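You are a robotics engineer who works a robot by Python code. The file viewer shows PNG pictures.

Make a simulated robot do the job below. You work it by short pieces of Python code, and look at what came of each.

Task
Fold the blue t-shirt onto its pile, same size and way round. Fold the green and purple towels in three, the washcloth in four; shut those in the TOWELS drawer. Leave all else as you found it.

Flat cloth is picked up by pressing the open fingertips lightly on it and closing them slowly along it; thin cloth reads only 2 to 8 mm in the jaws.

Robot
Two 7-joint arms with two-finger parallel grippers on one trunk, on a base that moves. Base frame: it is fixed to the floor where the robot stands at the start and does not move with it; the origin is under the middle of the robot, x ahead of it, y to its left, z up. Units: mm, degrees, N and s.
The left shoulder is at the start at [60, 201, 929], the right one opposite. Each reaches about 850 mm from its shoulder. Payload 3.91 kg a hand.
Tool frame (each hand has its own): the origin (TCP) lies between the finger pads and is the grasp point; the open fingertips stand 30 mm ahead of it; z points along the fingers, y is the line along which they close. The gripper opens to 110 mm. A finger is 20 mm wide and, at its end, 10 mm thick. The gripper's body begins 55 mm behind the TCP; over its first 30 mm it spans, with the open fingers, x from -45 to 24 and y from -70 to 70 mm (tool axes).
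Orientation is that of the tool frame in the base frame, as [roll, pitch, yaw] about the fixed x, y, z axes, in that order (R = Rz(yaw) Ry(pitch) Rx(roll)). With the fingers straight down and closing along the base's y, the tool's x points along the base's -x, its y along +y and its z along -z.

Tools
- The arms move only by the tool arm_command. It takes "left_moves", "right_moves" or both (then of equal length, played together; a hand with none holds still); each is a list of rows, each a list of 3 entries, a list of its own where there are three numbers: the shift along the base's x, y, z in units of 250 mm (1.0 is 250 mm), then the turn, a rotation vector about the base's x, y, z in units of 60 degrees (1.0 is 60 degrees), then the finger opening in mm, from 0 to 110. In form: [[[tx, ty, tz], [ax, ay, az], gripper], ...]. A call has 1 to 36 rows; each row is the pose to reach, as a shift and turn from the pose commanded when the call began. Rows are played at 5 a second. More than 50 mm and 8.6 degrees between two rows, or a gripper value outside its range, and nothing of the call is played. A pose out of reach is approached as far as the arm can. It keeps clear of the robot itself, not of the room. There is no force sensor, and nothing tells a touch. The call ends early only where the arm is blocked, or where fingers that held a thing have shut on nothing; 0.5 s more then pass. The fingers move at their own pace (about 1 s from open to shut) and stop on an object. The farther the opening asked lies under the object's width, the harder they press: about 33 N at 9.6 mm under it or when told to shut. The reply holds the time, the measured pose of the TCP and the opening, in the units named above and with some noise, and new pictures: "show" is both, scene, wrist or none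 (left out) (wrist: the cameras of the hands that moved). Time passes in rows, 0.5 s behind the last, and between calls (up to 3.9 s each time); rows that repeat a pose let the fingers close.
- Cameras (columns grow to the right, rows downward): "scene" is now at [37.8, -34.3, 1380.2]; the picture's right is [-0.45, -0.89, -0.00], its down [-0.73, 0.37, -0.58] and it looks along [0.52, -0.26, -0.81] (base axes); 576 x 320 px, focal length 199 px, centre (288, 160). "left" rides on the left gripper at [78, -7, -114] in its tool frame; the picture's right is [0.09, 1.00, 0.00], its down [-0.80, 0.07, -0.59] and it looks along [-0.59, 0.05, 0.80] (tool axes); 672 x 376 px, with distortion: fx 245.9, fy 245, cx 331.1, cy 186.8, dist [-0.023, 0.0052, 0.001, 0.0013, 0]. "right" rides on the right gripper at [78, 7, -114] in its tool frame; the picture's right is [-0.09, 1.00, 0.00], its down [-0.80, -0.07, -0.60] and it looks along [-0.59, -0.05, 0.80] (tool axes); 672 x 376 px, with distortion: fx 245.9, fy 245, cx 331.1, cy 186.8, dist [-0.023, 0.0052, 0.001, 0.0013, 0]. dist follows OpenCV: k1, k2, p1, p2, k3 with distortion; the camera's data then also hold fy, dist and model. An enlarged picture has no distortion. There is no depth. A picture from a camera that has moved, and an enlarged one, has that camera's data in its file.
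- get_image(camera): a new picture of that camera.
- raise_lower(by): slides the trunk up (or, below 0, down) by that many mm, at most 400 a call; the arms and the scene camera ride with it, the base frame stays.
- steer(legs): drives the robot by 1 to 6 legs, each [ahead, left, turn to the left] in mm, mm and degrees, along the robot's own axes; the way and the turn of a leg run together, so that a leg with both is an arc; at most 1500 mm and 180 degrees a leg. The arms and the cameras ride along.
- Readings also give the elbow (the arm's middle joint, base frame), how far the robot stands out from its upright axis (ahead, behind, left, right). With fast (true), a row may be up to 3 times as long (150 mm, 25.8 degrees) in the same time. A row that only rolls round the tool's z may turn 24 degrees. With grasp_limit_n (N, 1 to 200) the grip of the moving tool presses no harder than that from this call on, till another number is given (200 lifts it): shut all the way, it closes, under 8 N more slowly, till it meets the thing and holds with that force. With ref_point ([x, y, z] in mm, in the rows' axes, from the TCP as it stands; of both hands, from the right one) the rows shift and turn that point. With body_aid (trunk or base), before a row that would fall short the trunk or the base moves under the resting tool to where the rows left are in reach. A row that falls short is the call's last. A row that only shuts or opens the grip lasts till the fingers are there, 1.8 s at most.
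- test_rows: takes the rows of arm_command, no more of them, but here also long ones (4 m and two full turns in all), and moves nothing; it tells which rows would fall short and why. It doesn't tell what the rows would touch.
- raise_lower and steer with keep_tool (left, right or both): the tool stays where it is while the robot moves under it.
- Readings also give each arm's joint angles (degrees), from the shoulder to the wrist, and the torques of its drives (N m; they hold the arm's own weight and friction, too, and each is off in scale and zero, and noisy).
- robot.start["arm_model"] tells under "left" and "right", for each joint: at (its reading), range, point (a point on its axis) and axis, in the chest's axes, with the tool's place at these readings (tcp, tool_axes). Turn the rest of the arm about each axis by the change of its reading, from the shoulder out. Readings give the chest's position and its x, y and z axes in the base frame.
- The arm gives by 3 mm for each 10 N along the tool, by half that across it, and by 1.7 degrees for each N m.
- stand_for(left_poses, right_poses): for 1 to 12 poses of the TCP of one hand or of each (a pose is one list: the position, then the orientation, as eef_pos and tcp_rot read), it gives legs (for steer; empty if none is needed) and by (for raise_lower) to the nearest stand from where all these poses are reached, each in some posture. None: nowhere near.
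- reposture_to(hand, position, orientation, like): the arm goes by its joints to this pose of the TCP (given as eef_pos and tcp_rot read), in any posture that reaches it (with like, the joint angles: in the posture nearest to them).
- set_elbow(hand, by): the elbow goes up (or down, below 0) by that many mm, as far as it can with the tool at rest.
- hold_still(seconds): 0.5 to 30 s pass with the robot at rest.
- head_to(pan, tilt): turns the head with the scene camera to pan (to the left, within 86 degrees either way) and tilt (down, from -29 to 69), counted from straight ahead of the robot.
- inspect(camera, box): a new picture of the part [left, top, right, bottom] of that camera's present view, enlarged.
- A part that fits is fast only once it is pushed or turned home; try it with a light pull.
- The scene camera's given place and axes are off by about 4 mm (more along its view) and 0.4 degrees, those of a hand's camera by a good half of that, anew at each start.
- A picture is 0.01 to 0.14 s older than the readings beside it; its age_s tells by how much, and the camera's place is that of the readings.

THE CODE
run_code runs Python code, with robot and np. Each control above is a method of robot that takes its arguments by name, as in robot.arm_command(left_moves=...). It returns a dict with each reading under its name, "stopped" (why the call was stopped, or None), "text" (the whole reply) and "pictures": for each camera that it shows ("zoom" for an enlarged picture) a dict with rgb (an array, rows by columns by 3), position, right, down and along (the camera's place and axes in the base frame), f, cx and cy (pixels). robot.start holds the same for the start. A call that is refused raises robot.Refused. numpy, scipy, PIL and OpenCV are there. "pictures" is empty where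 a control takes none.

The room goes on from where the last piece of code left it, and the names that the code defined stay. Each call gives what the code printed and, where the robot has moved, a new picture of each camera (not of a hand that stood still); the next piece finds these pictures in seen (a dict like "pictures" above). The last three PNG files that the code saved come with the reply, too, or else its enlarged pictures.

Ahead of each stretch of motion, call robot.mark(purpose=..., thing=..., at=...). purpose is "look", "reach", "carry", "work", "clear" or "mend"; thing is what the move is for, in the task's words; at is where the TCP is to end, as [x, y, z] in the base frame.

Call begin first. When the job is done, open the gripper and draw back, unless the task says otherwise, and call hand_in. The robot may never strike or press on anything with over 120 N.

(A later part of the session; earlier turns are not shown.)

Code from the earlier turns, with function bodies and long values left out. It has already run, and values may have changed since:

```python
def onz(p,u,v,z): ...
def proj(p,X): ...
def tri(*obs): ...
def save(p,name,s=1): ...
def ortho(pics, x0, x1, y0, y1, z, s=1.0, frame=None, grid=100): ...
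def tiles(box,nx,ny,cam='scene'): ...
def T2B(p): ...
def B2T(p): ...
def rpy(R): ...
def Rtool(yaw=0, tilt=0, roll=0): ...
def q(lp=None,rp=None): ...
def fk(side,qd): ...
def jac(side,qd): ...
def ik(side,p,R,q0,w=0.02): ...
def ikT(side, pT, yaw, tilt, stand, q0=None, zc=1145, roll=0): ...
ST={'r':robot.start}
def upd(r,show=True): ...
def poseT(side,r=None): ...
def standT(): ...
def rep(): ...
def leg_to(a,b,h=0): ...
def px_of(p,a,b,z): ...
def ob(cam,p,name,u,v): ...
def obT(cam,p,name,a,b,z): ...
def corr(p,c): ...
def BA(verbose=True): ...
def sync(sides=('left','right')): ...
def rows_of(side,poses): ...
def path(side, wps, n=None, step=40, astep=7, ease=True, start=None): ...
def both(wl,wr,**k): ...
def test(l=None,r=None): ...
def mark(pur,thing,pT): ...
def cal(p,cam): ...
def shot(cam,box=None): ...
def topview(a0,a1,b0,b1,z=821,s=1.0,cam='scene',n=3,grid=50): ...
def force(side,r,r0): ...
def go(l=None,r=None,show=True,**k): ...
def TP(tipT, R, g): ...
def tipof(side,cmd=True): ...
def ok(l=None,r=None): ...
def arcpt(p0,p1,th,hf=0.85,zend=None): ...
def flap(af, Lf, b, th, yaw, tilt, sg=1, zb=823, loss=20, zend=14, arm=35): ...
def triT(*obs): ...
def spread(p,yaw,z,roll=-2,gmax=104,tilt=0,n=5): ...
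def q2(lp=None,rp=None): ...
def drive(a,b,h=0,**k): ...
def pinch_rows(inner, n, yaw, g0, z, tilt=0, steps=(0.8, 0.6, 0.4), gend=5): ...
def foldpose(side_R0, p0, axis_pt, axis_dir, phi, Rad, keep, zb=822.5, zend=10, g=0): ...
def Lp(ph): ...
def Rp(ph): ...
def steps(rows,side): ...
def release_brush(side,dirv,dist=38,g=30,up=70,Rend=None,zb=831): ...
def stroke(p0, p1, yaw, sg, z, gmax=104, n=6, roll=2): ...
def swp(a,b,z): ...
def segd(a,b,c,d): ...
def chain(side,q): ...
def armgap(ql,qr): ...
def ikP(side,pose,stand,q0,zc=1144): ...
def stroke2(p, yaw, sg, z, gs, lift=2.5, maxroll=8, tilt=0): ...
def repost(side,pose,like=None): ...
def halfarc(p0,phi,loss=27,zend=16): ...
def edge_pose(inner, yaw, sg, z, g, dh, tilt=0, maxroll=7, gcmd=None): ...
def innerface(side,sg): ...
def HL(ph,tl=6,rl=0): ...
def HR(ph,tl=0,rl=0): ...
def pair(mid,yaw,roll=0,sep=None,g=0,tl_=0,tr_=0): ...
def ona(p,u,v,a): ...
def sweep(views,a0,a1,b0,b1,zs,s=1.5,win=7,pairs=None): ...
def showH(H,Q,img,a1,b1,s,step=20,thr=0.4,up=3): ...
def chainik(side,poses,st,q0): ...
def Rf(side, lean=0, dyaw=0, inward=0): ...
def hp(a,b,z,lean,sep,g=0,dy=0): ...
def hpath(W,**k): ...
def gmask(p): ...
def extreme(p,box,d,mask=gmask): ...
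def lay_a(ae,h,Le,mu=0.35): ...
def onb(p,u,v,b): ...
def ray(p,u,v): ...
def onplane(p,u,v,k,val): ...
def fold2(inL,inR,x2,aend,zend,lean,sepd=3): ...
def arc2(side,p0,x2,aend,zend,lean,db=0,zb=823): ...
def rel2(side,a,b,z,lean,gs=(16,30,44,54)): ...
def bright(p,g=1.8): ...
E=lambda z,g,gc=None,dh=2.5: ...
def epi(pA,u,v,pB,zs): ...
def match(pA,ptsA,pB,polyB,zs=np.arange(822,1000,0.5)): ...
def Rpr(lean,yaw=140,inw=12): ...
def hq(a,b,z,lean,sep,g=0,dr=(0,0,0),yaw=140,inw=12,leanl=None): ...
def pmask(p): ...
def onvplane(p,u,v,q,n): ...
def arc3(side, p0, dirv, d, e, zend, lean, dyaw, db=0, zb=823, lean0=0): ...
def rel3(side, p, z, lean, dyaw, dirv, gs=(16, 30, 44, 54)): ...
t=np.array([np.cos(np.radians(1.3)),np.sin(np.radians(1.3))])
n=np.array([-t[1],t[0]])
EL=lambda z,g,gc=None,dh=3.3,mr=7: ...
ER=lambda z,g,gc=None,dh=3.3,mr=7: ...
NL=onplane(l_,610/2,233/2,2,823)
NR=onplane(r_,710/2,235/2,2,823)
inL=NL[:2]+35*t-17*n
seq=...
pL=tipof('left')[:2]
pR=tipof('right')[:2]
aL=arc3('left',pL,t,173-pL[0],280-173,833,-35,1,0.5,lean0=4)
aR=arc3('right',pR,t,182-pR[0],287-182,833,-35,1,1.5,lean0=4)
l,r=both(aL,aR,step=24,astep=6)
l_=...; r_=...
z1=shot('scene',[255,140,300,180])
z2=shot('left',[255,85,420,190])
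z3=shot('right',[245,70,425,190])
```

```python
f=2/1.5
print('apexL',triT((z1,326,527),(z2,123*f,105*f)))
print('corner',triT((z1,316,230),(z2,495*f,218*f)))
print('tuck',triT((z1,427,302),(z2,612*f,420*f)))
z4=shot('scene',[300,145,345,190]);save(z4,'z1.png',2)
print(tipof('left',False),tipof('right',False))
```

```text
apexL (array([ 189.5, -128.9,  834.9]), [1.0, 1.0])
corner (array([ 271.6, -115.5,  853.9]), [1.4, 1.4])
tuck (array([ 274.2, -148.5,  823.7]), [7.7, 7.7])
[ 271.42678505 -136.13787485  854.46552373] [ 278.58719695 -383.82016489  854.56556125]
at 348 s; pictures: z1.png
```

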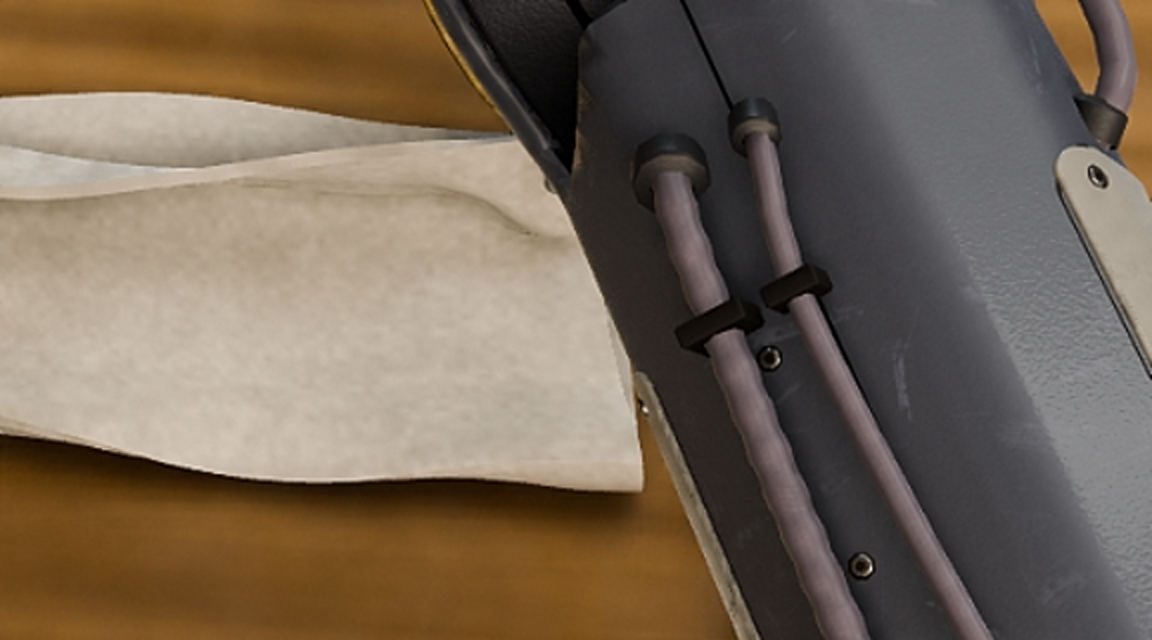

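```python
wl=[TP([235,-135,893],Rf('left',-30,1),0),TP([190,-135,922],Rf('left',-22,1),0),TP([160,-135,927],Rf('left',-16,1),0)]
wr=[TP([243,-384.5,893],Rf('right',-30,1),0),TP([199,-385.5,922],Rf('right',-22,1),0),TP([170,-386,927],Rf('right',-16,1),0)]
l,r=both(wl,wr,step=26,astep=6)
if ok(l,r):
    mark('mend','washcloth',[168,-135,956])
    res=go(l,r)
    save(shot('scene',[240,135,350,205]),'z1.png',2);l_=shot('left');r_=shot('right');save(l_,'l.png',2);save(r_,'r.png',2)
```

```text
every row is in reach
t 350.1 stopped None stand [-244.4 -283.6   -0.4] chest z 1144.2 travel [-588.0, 2.0]
  left [ 168.7 -135.   955.6] z [-0.28 -0.   -0.96] y [ 0.96  0.02 -0.28] grip 2.9 q [-13.1, 43.0, -8.5, 102.6, -14.0, 54.2, -69.7] tq [-4.3, -14.11, 2.22, -3.29, -0.06, 0.22, -0.14]
  right [ 178.7 -386.2  954.6] z [-0.28 -0.   -0.96] y [-0.96 -0.01  0.28] grip 3.6 q [-53.3, 68.7, -62.0, 97.8, -138.0, -66.5, 70.4] tq [-3.83, -11.95, -3.55, -3.12, -0.21, -0.39, -0.01]
  err [ 0.4 -0.1 -0.2] [ 0.4 -0.3 -1.2]
at 351 s; pictures: scene, right, left, z1.png, l.png, r.png
```

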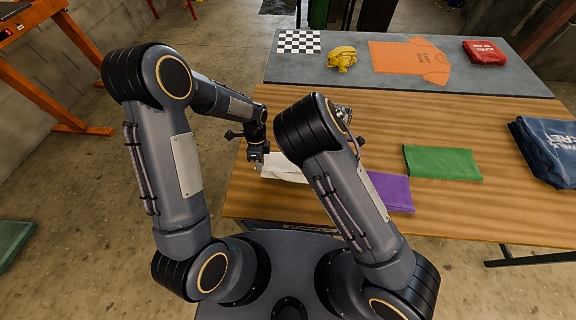

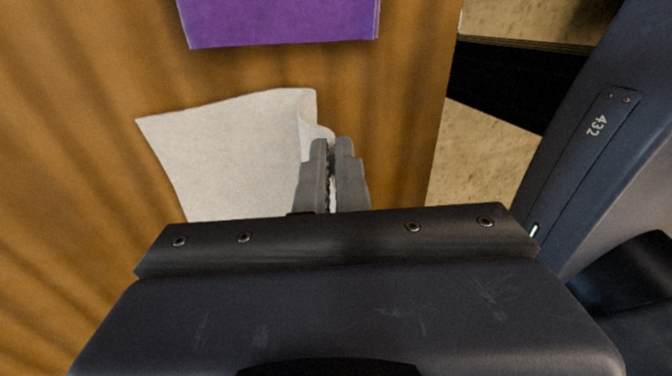

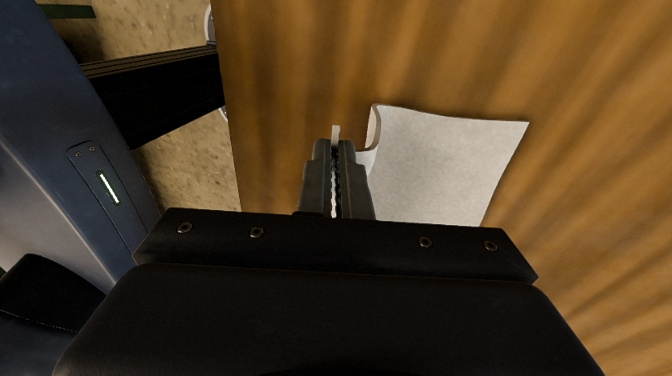

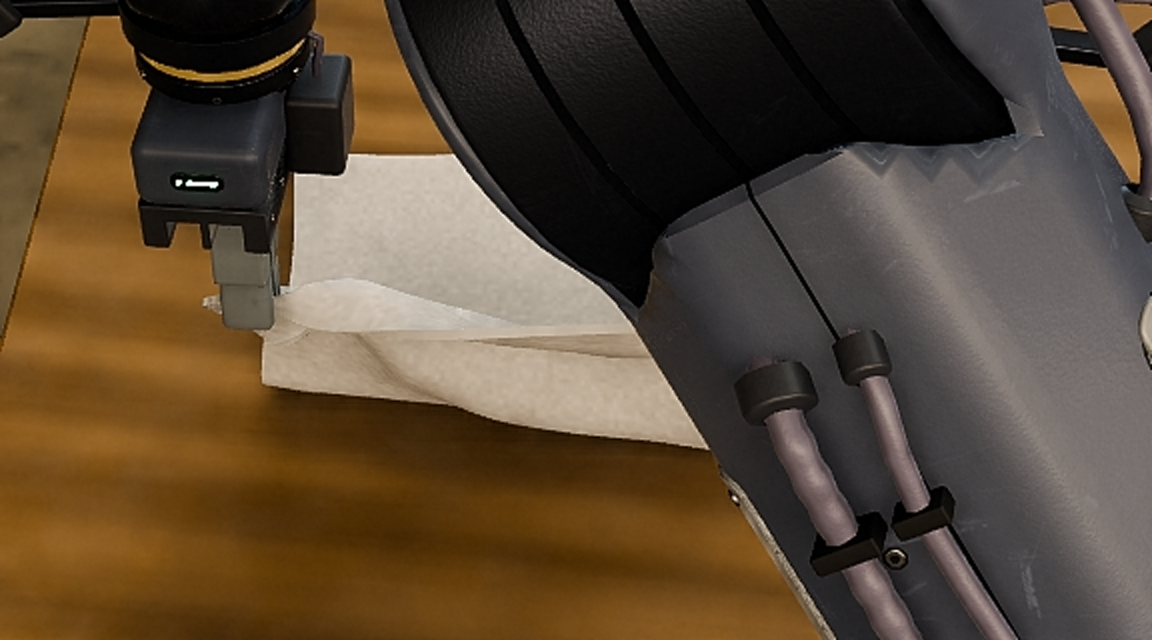

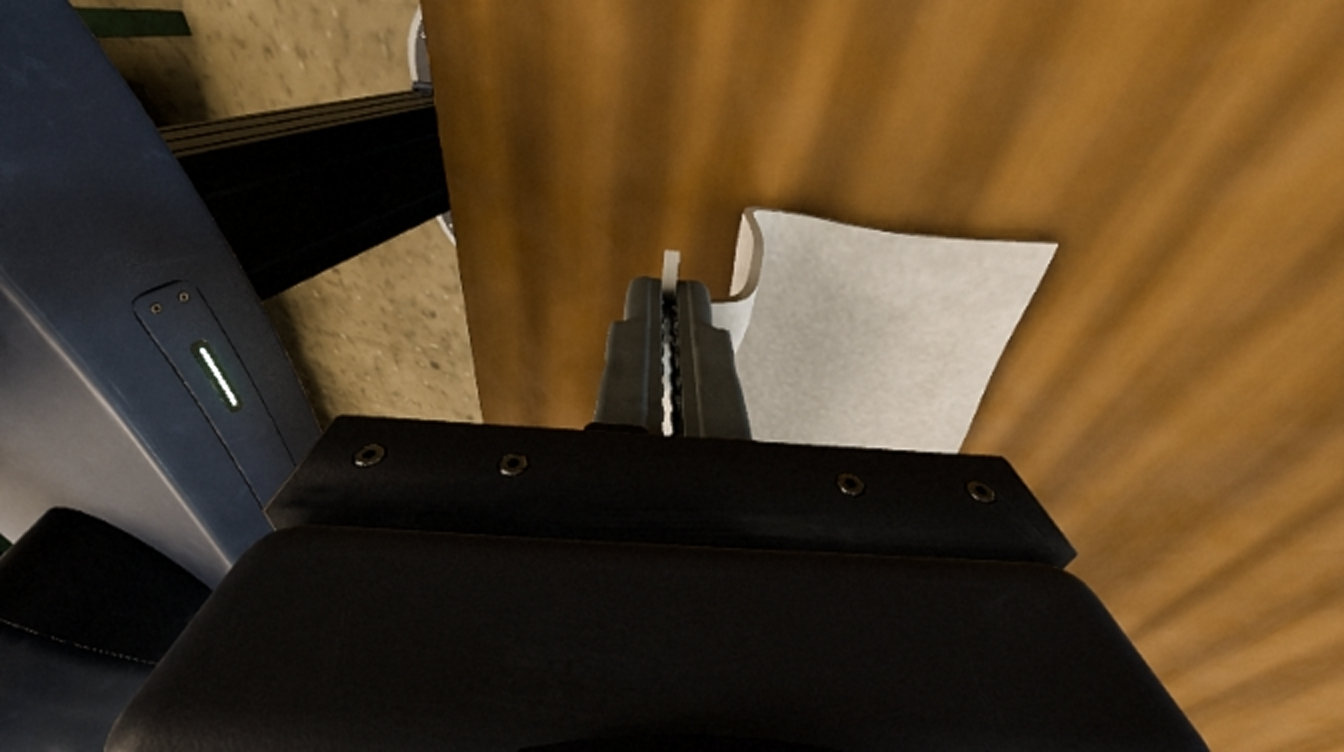

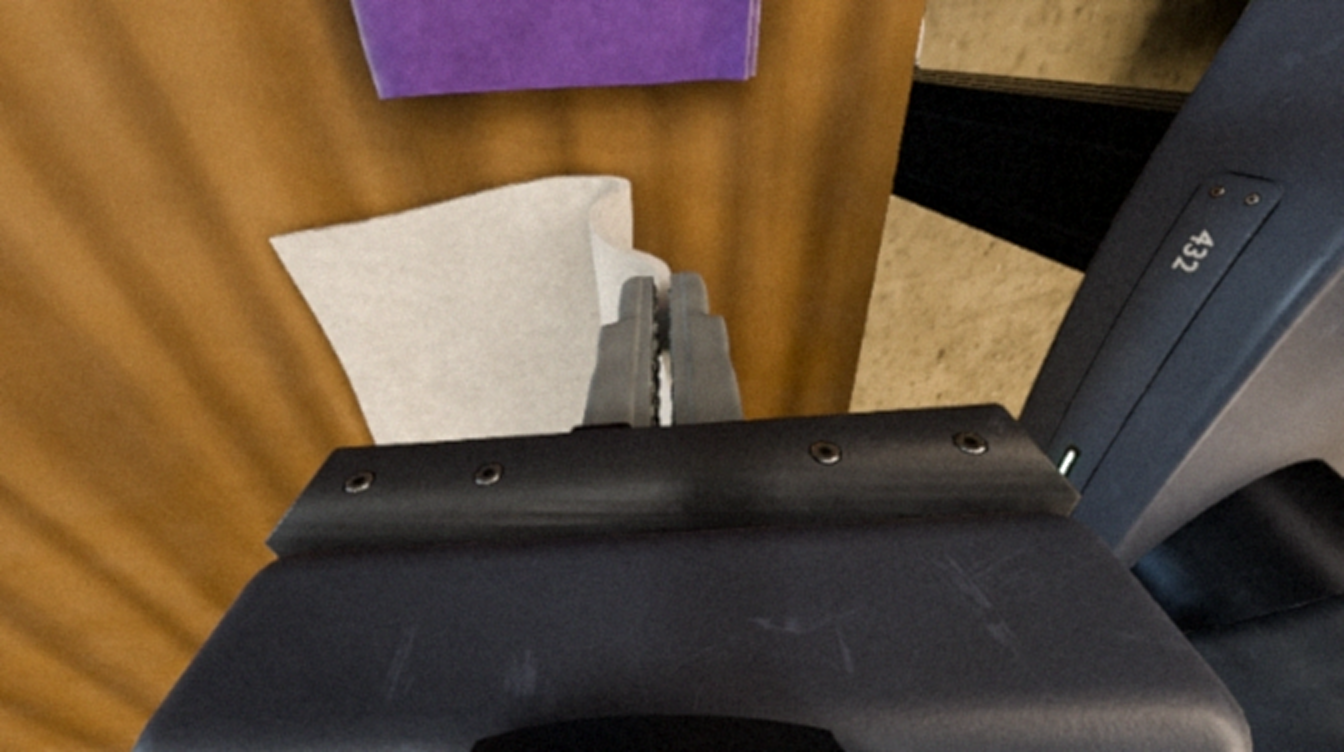

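```python
z1=shot('scene',[248,145,298,185]);save(z1,'z1.png',2)
z2=shot('left',[310,85,420,190]);save(bright(z2,1.3),'z2.png',2)
z3=shot('right',[260,70,380,190]);save(z3,'z3.png',2)
print('far',onplane(l_,1058/2,243/2,2,823),onplane(r_,271/2,239/2,2,823))
print('foot',[onplane(l_,748/2,210/2,2,z).round() for z in (823,830,837)],[onplane(r_,628/2,180/2,2,z).round() for z in (823,830,837)])
```

```text
far [ 309.68741275 -118.83503799  823.        ] [ 316.64552419 -402.2588107   823.        ]
foot [array([ 174., -131.,  823.]), array([ 175., -128.,  830.]), array([ 175., -126.,  837.])] [array([ 156., -402.,  823.]), array([ 158., -404.,  830.]), array([ 159., -406.,  837.])]
at 351 s; pictures: z1.png, z2.png, z3.png
```

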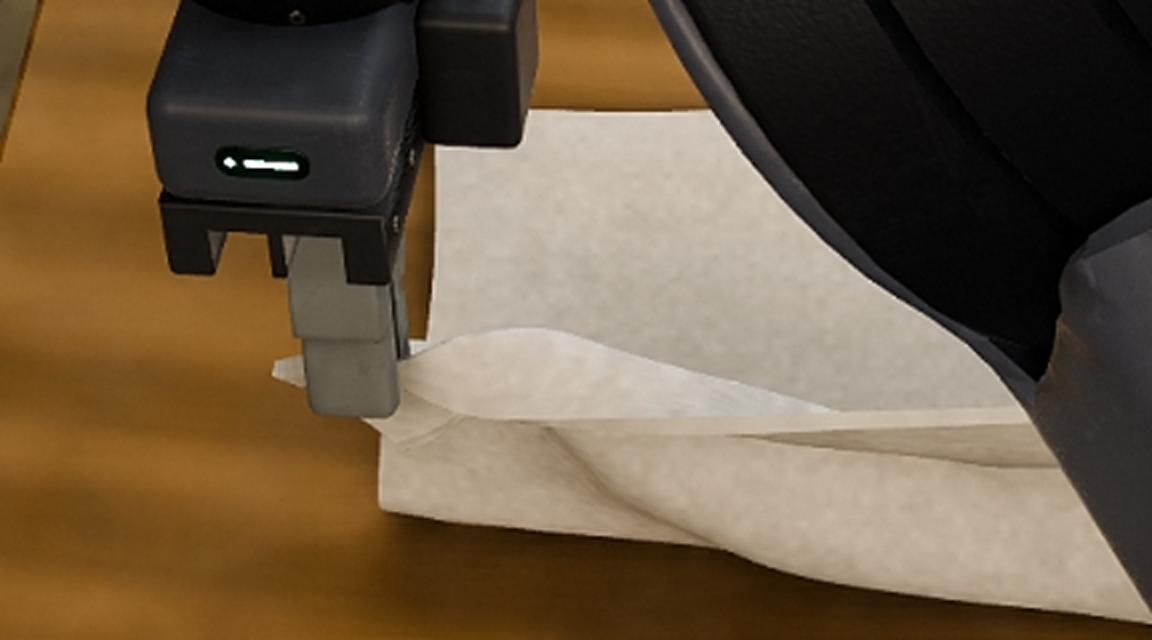

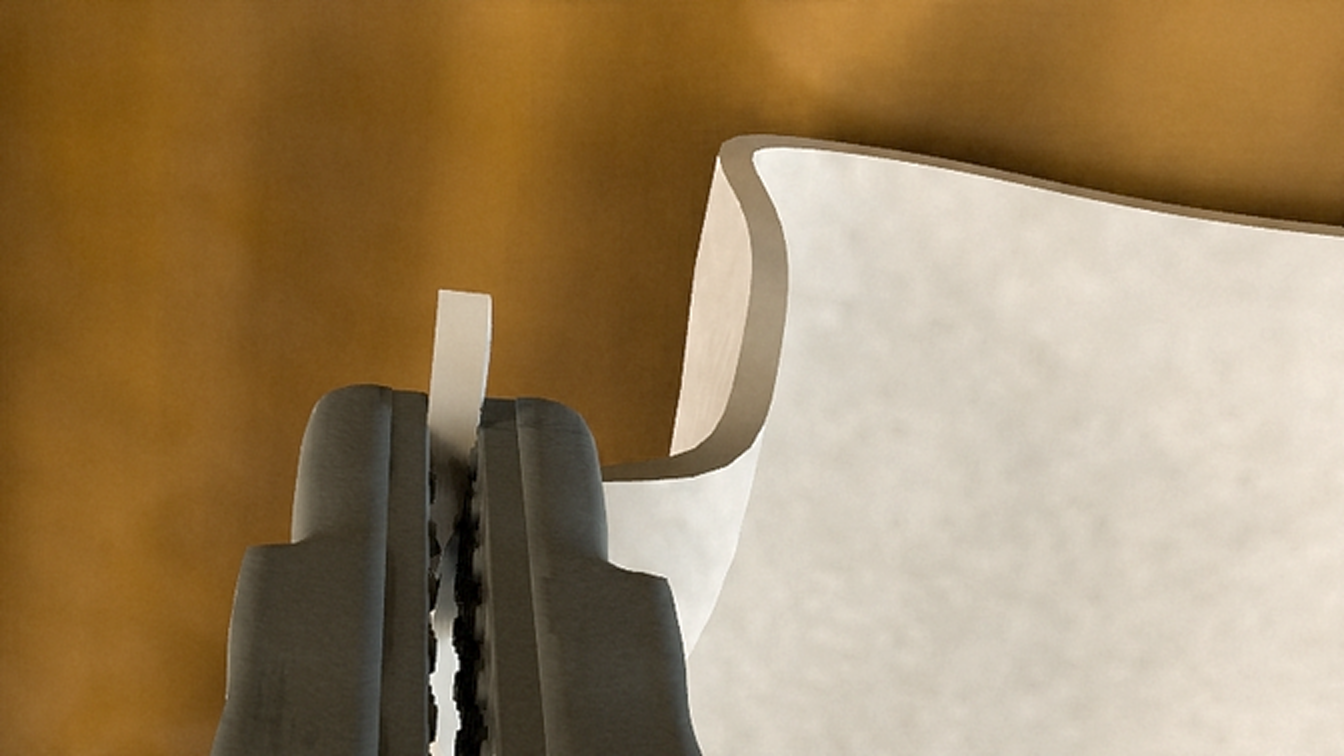

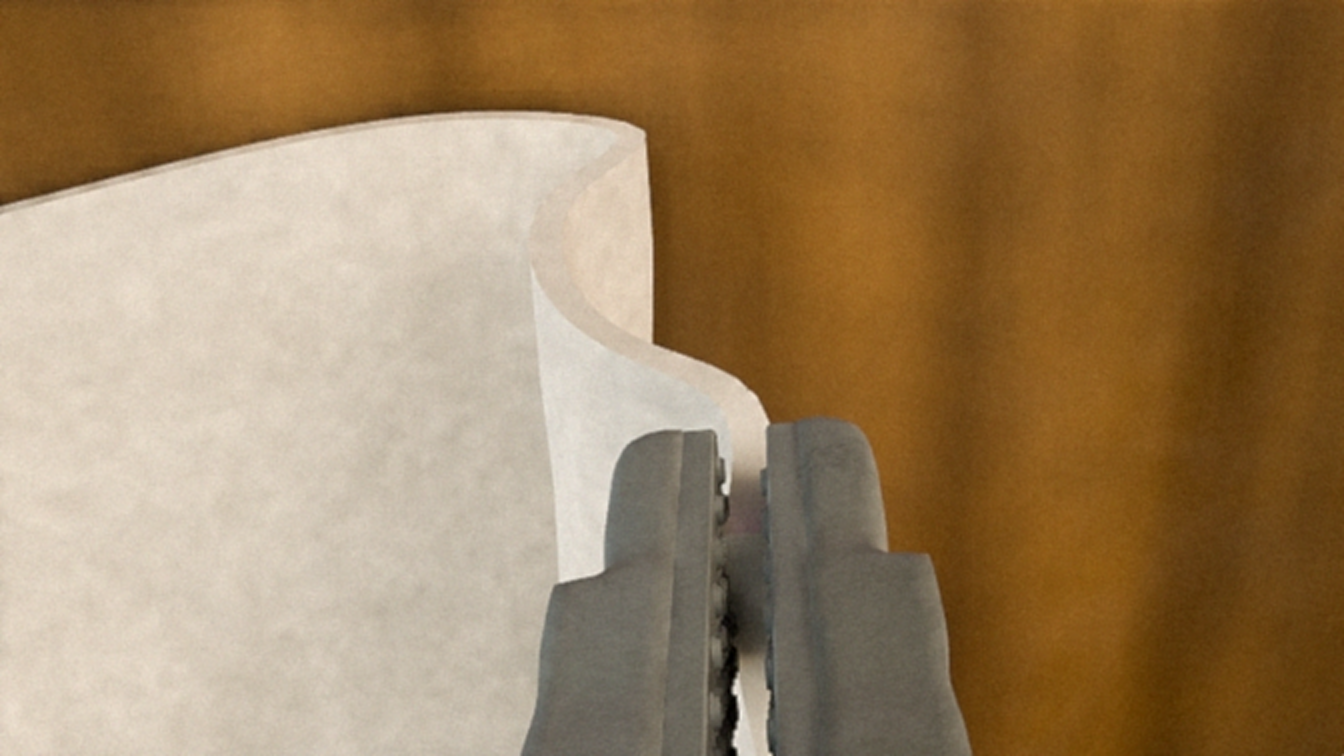

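```python
wl=[TP([a,b,z],Rf('left',ln,1),0) for a,b,z,ln in ((194,-134,912,-24),(225,-133,882,-32),(241,-132,856,-37),(246,-132,843,-38))]
wr=[TP([a,b,z],Rf('right',ln,1),0) for a,b,z,ln in ((210,-385.5,917,-24),(251,-385,885,-32),(271,-384.5,857,-37),(277,-384.5,843,-38))]
l,r=both(wl,wr,step=22,astep=6)
if ok(l,r):
    mark('work','washcloth',[264,-132,867])
    res=go(l,r)
    save(topview(100,380,-470,-60,z=827,s=2.4),'tv.png');l_=shot('left');r_=shot('right');save(l_,'l.png',2);save(r_,'r.png',2)
```

```text
every row is in reach
t 353.0 stopped None stand [-244.4 -283.6   -0.4] chest z 1144.3 travel [-588.0, 2.0]
  left [ 264.4 -132.1  866.7] z [-0.62 -0.01 -0.79] y [ 0.79  0.01 -0.62] grip 2.9 q [-2.8, 76.7, -6.1, 53.4, -9.5, 88.8, -79.0] tq [-6.07, -19.96, 1.16, -3.33, -0.25, 0.61, -0.01]
  right [ 295.2 -385.3  865.8] z [-0.62 -0.01 -0.79] y [-0.79 -0.02  0.62] grip 3.6 q [-19.7, 94.5, -55.7, 34.2, -140.7, -103.4, 87.0] tq [-6.54, -18.68, -1.77, -3.7, -0.12, -0.59, -0.02]
  err [-0.1 -0.4  0.1] [-0.2 -1.1 -0.8]
at 353 s; pictures: scene, right, left, tv.png, l.png, r.png
```

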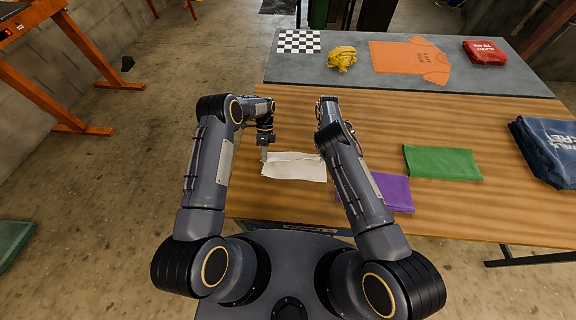

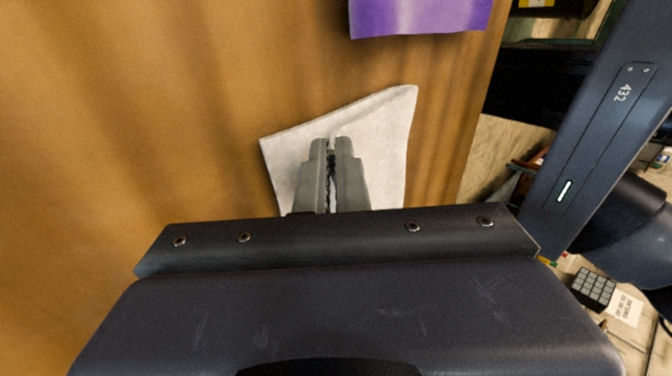

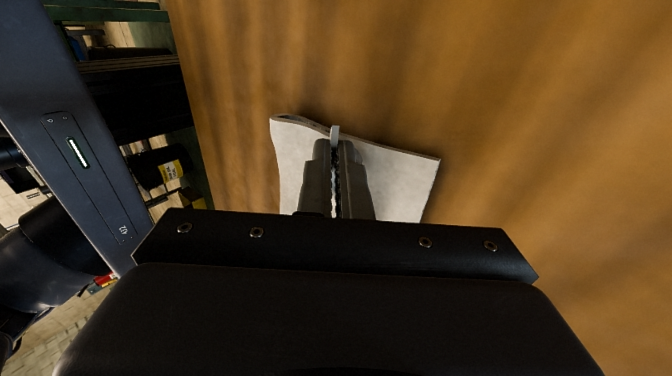

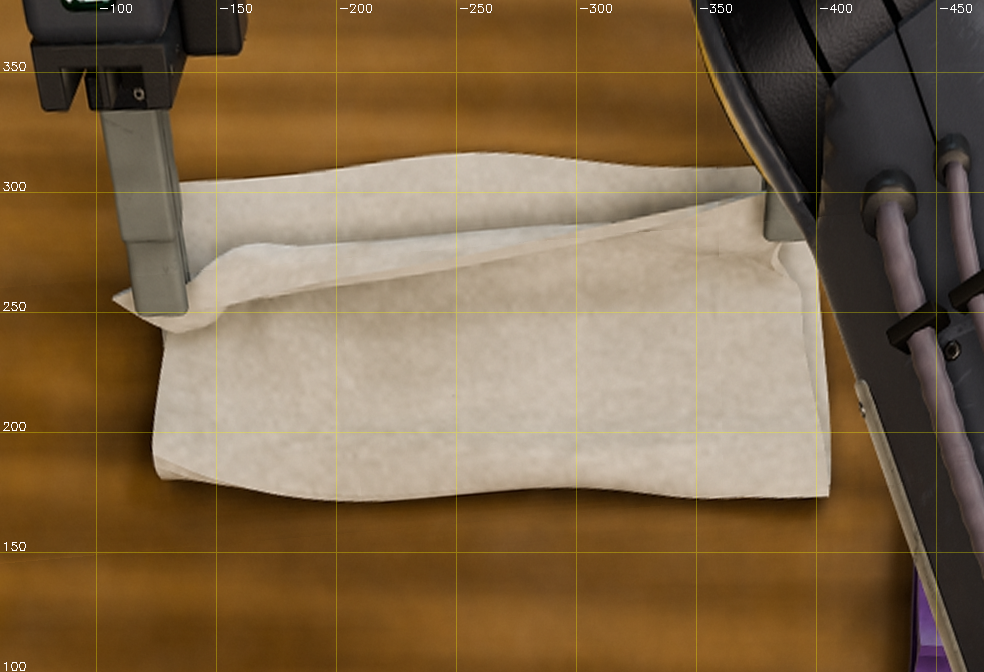

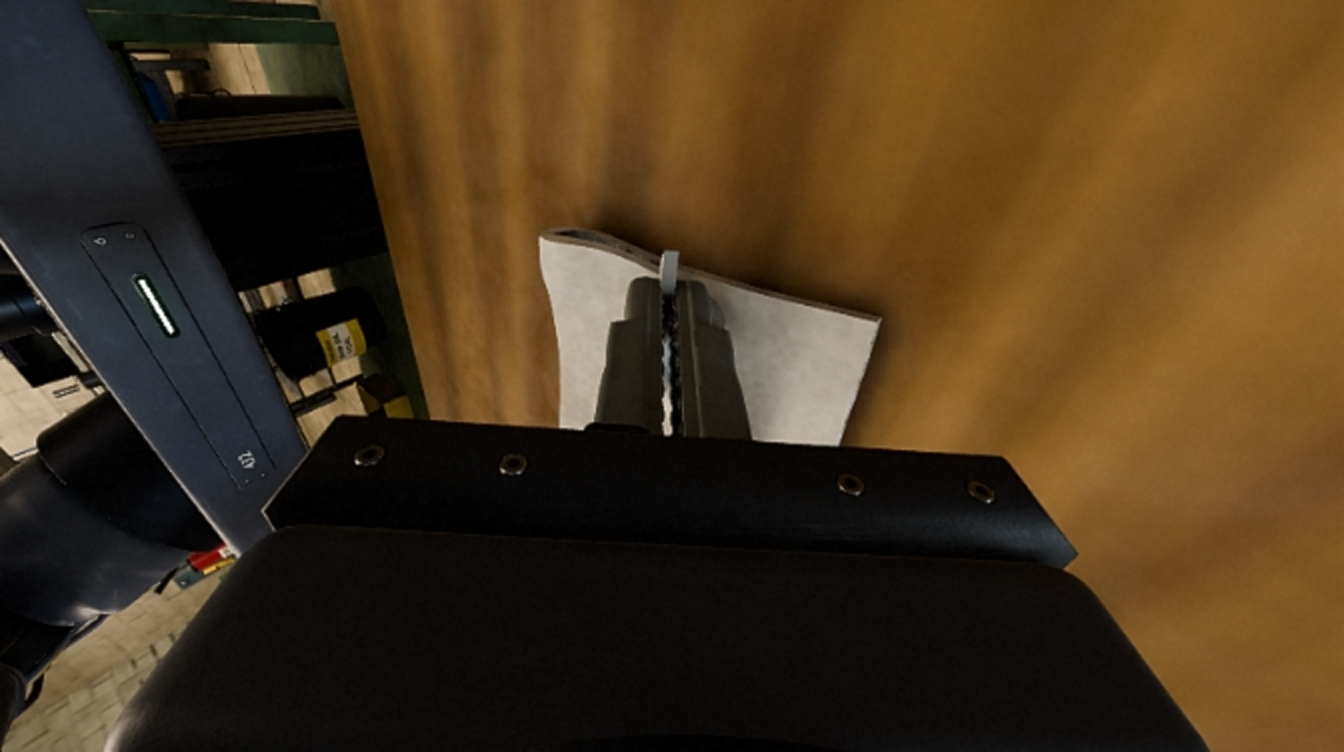

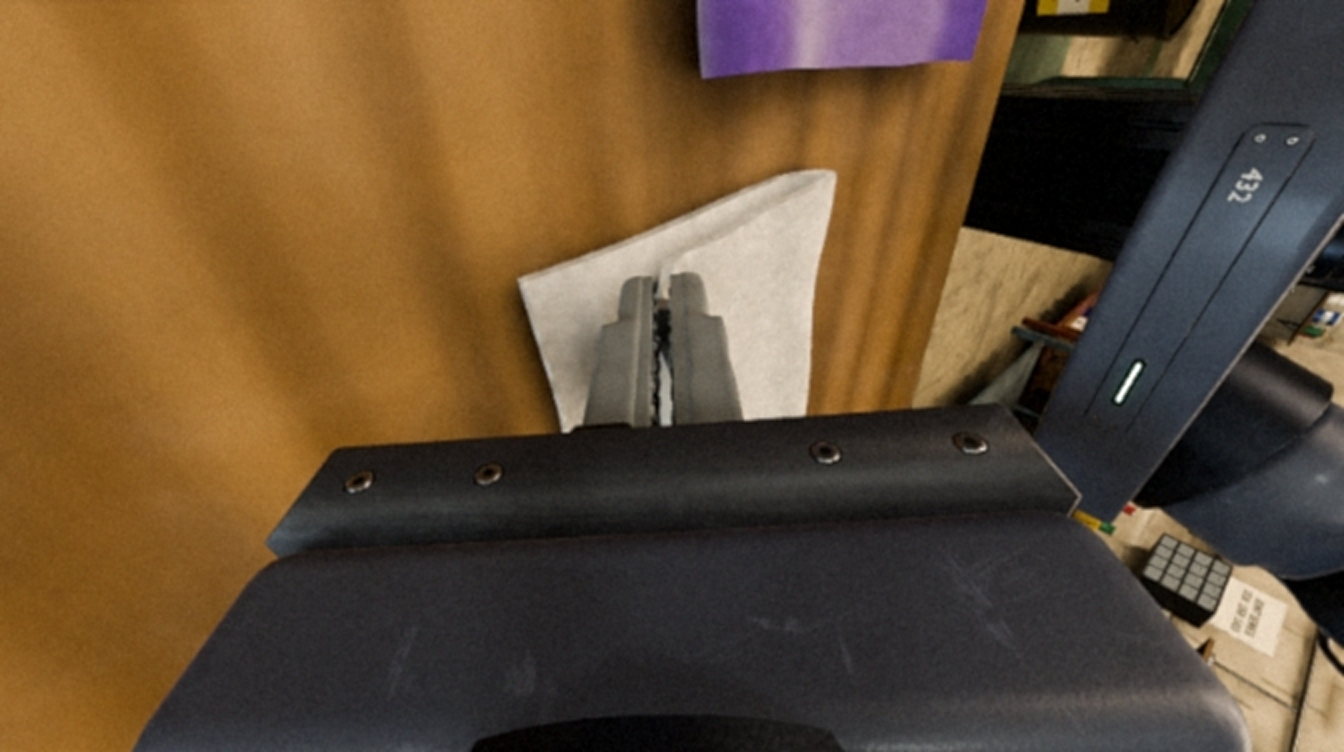

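```python
l=rel3('left',(246,-132),842,-38,1,t)[2:];r=rel3('right',(277,-384.5),842,-38,1,t)[2:]
if ok(l,r):
    mark('clear','washcloth',[280,-131,925])
    res=go(l,r)
    save(topview(100,380,-470,-60,z=826,s=2.4),'tv.png');l_=shot('left');r_=shot('right');save(l_,'l.png',2);save(r_,'r.png',2)
```

```text
every row is in reach
t 355.2 stopped None stand [-244.4 -283.6   -0.4] chest z 1144.2 travel [-588.0, 2.0]
  left [ 278.4 -131.   925.9] z [-0.1 -0.  -1. ] y [ 1.    0.02 -0.1 ] grip 54.0 q [-9.9, 53.1, -8.6, 85.3, -16.3, 50.4, -72.0] tq [-5.08, -16.86, 2.18, -3.83, -0.1, -0.04, -0.12]
  right [ 309.3 -383.9  925.1] z [-0.1  -0.   -0.99] y [-0.99 -0.02  0.1 ] grip 53.8 q [-40.9, 77.5, -60.9, 73.5, -134.7, -65.3, 74.3] tq [-5.07, -15.08, -3.96, -3.88, -0.12, -0.22, 0.05]
  err [ 0.4  0.2 -0.1] [ 0.2 -0.2 -0.9]
at 355 s; pictures: scene, right, left, tv.png, l.png, r.png
```

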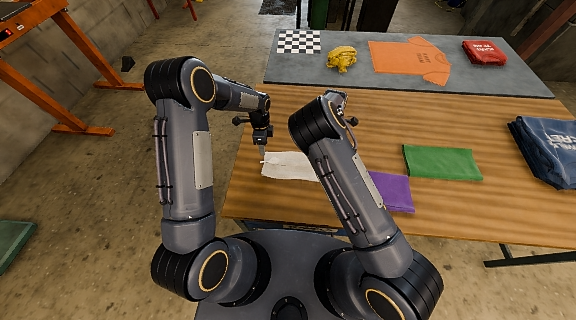

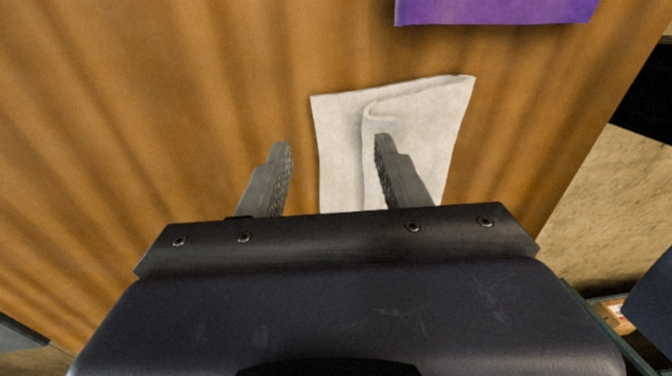

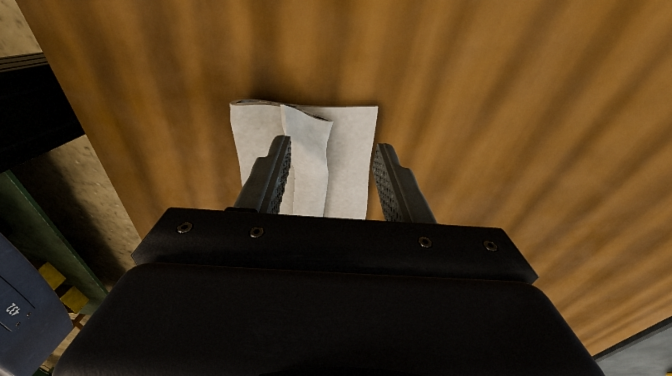

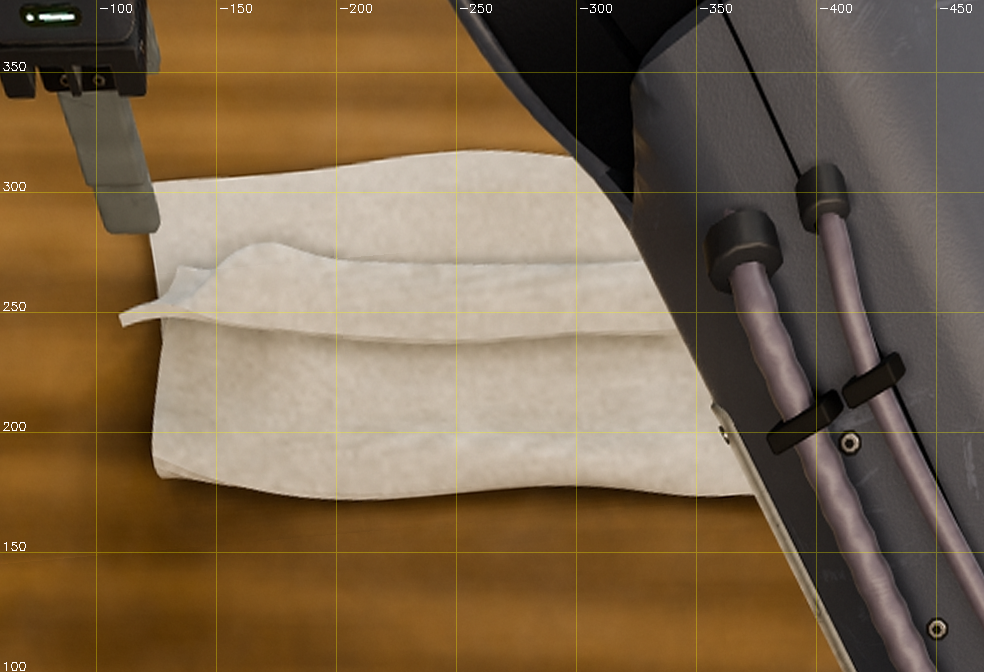

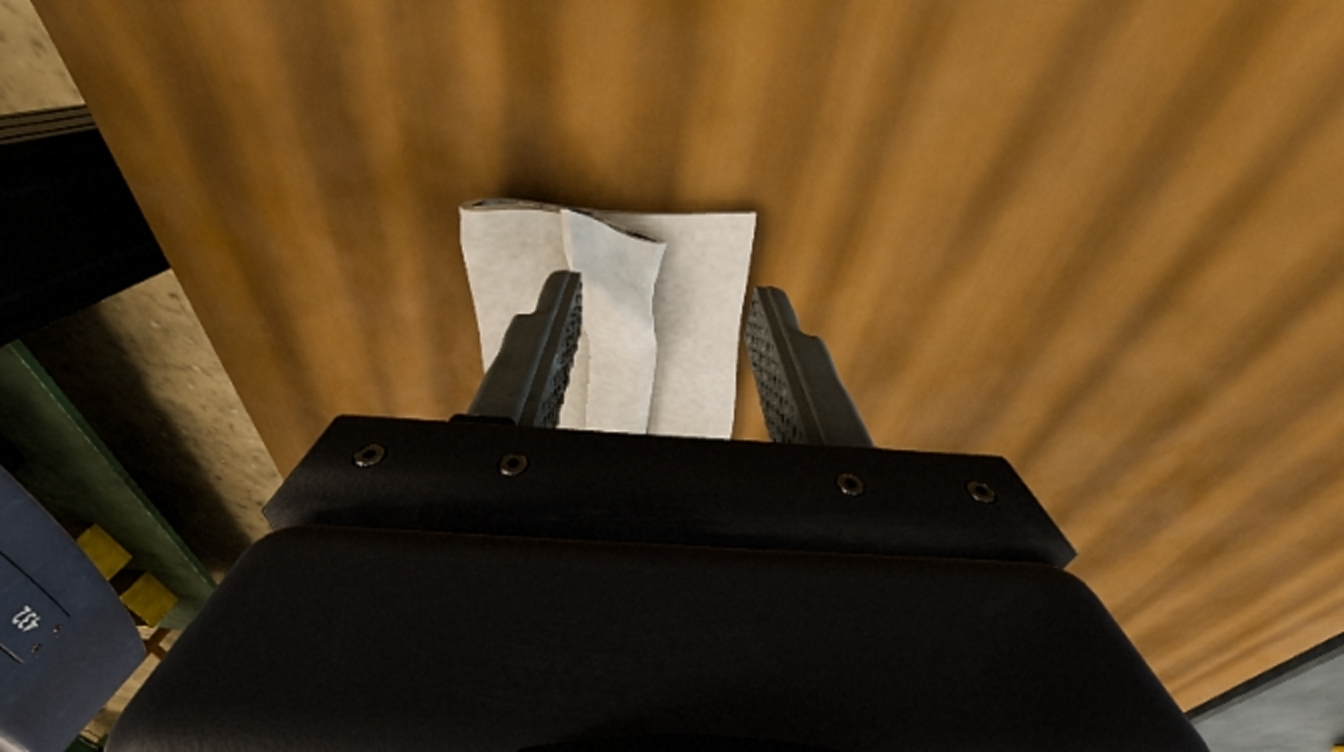

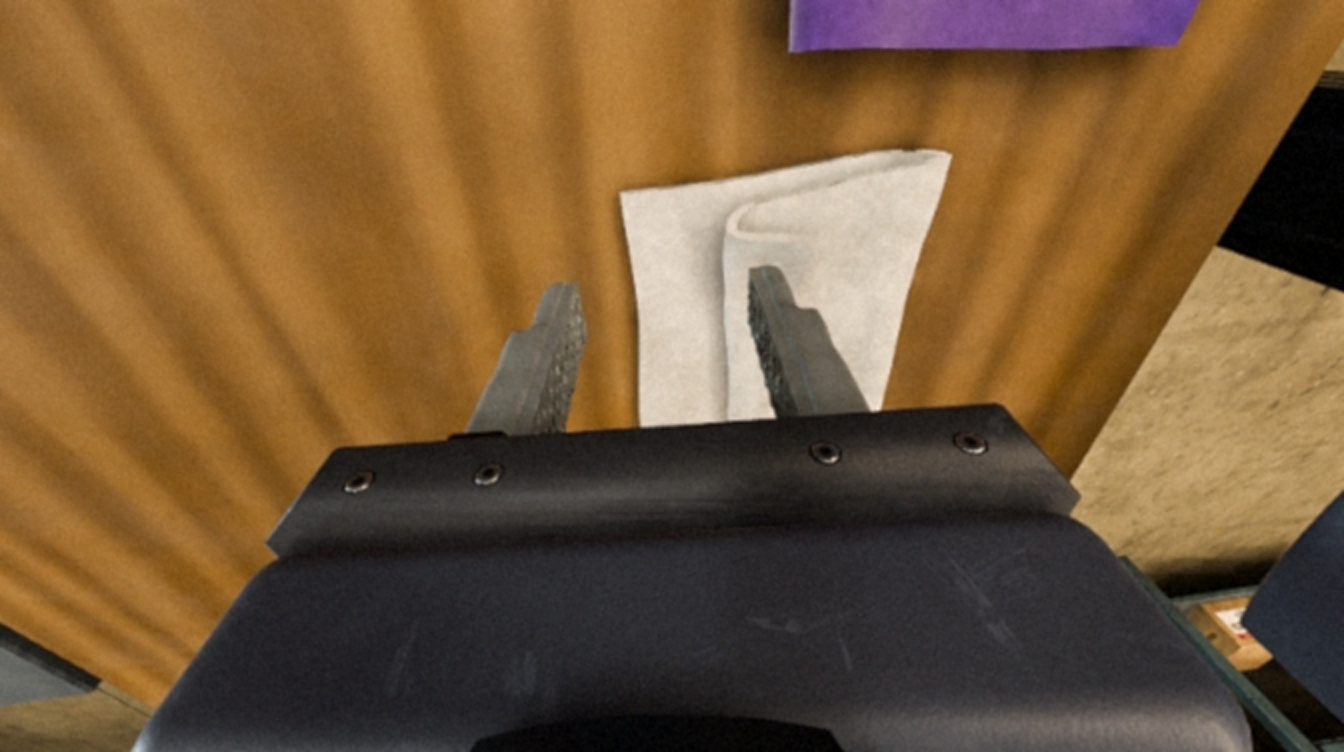

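```python
print('lip edge',triT((l_,567,210),(ST['full_scene'],2*258.5,2*162.5)), onplane(r_,790/2,240/2,2,835), onplane(r_,728/2,228/2,2,832))
bL,bR=-168,-352
gs=(12,24,36,48,60,72,84,96,104)
sL=stroke2([207,bL],-89,-1,823.8,(4,)+gs,lift=2.5,maxroll=6);sR=stroke2([211,bR],91,1,823.8,(4,)+gs,lift=2.5,maxroll=6)
up=lambda P,dz,g=None:(P[0]+[0,0,dz],P[1],P[2] if g is None else g)
l,r=both([up(sL[0],55,10),up(sL[0],25,4),up(sL[0],4,4)],[up(sR[0],55,10),up(sR[0],25,4),up(sR[0],4,4)],step=30)
ok(l+sL,r+sR)
```

```text
lip edge (array([ 230.6, -113.4,  855.5]), [5.0, 5.0]) [ 243.27209657 -377.67710795  835.        ] [ 270.85438261 -385.21301654  832.        ]
every row is in reach
at 355 s; pictures: scene
```

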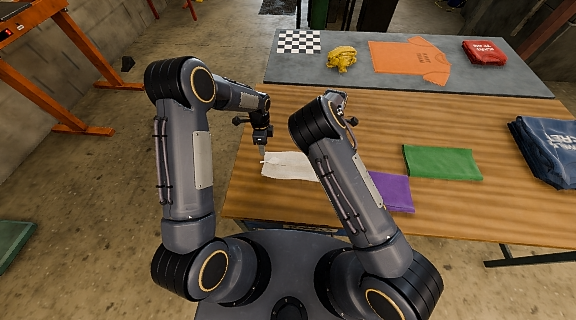

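```python
r0=ST['r']
sL=stroke2([205,bL],-89,-1,823.8,(0,)+gs,lift=2.5,maxroll=6);sR=stroke2([210,bR],91,1,823.8,(0,)+gs,lift=2.5,maxroll=6)
l,r=both([up(sL[0],58,15),up(sL[0],28,0),up(sL[0],4,0)],[up(sR[0],58,15),up(sR[0],28,0),up(sR[0],4,0)],step=30)
l+=[sL[0]];r+=[sR[0]]
if ok(l+sL[1:],r+sR[1:]):
    mark('mend','washcloth',[202,bL,854])
    res=go(l,r)
    print(force('left',res,r0),force('right',res,r0),tipof('left',False),tipof('right',False))
    save(shot('left',[230,60,450,215]),'l.png',1.5);save(shot('right',[210,60,430,215]),'r.png',1.5)
```

```text
every row is in reach
t 357.0 stopped None stand [-244.4 -283.6   -0.4] chest z 1143.7 travel [-588.0, 2.0]
  left [ 202.2 -168.4  856.3] z [ 0.1   0.   -0.99] y [0.99 0.02 0.1 ] grip 0.0 q [-22.8, 57.2, -18.6, 108.7, -21.8, 15.0, -56.0] tq [-3.31, -11.78, 0.33, -1.37, -0.18, -0.03, -0.14]
  right [ 206.5 -352.2  856.1] z [ 0.11  0.   -0.99] y [-0.99 -0.01 -0.11] grip 0.0 q [-51.6, 74.4, -47.9, 104.5, -117.9, -29.2, 60.1] tq [-2.19, -9.59, -1.69, -1.61, -0.07, 0.1, -0.05]
  err [ 0.3 -0.4  2.7] [-0.4 -0.1  2.5]
[ -0.7   2.2 -13. ] [  0.6  -1.3 -16.9] [ 205.28153555 -168.33996852  826.45896094] [ 209.79888862 -352.1055387   826.28121675]
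at 357 s; pictures: scene, right, left, l.png, r.png
```

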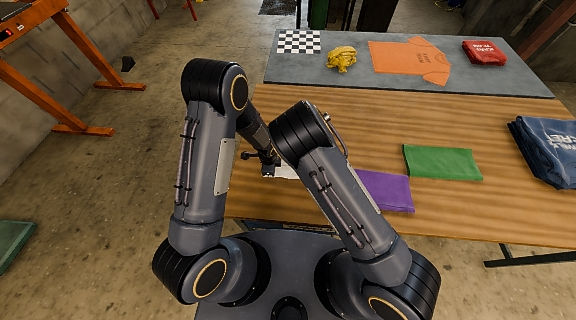

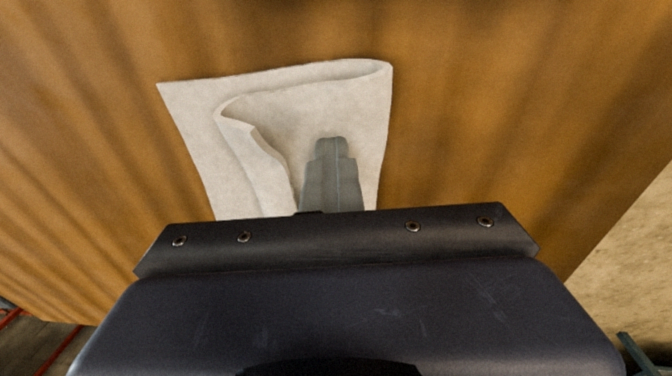

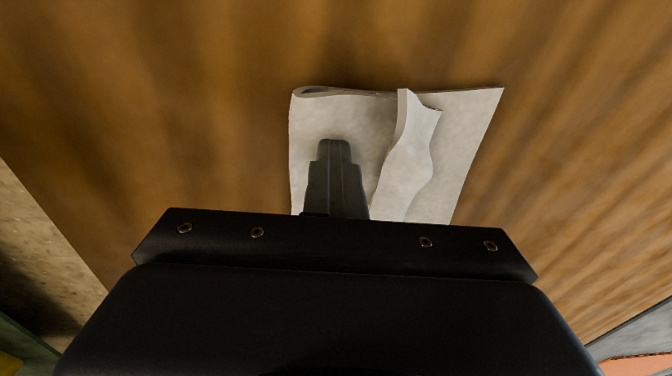

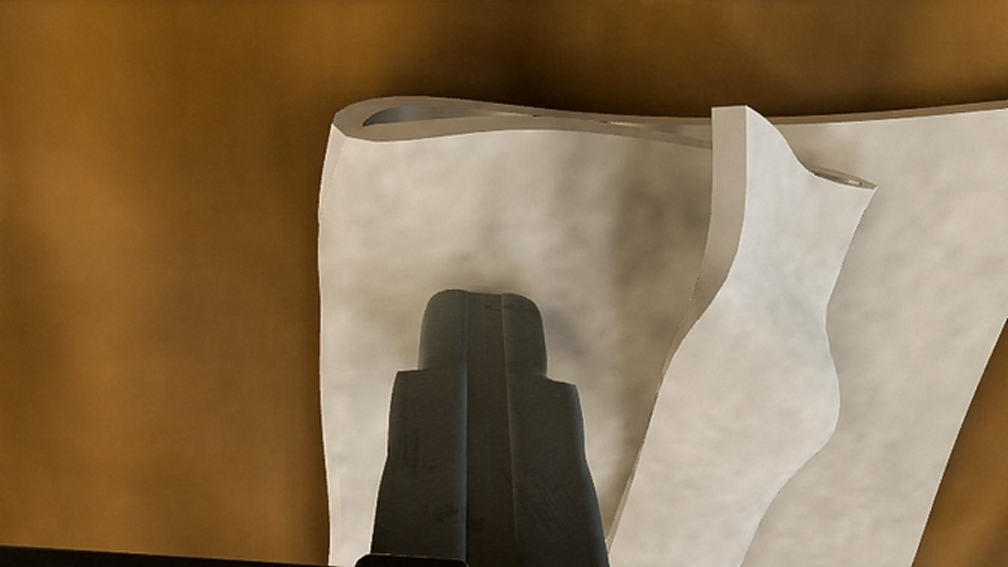

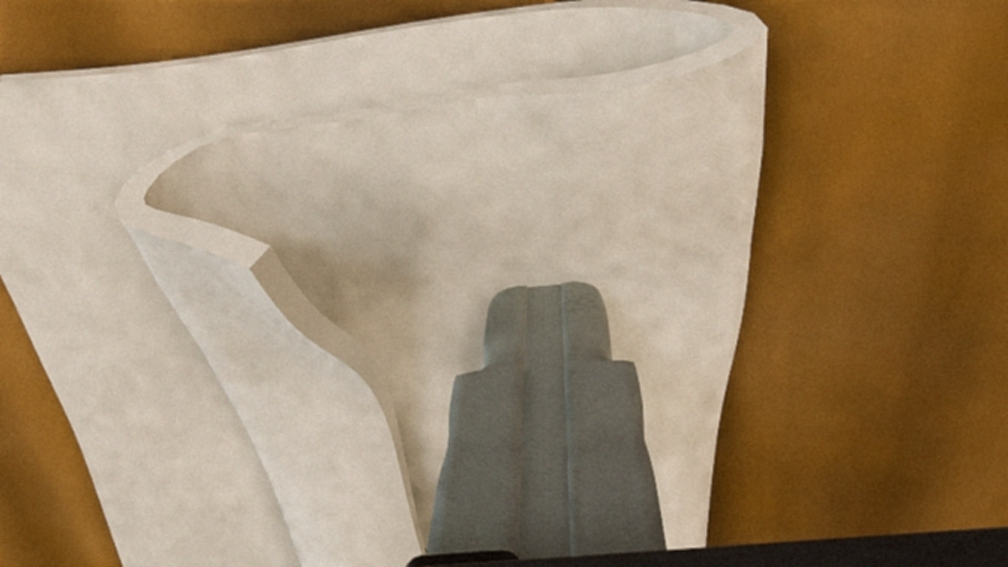

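```python
mark('mend','washcloth',[257,bL,854])
res=go(sL[1:]+[sL[-1]],sR[1:]+[sR[-1]])
save(shot('left'),'l.png',2);save(shot('right'),'r.png',2)
```

```text
t 359.3 stopped None stand [-244.4 -283.6   -0.4] chest z 1143.4 travel [-588.0, 2.0]
  left [ 254.7 -167.6  856.8] z [ 0.01  0.   -1.  ] y [1.   0.02 0.01] grip 104.2 q [-14.4, 59.9, -11.3, 93.3, -20.1, 31.0, -62.6] tq [-3.84, -15.13, 1.23, -3.6, -0.37, -0.82, -0.08]
  right [ 259.7 -350.8  856.4] z [ 0.01  0.   -1.  ] y [-1.   -0.02 -0.01] grip 104.7 q [-47.1, 80.4, -53.8, 88.4, -125.7, -45.0, 69.3] tq [-3.41, -12.25, -3.28, -3.43, 0.17, 0.92, 0.04]
  err [-1.5 -0.5  1.8] [-1.6  0.3  1.4]
at 359 s; pictures: scene, right, left, l.png, r.png
```

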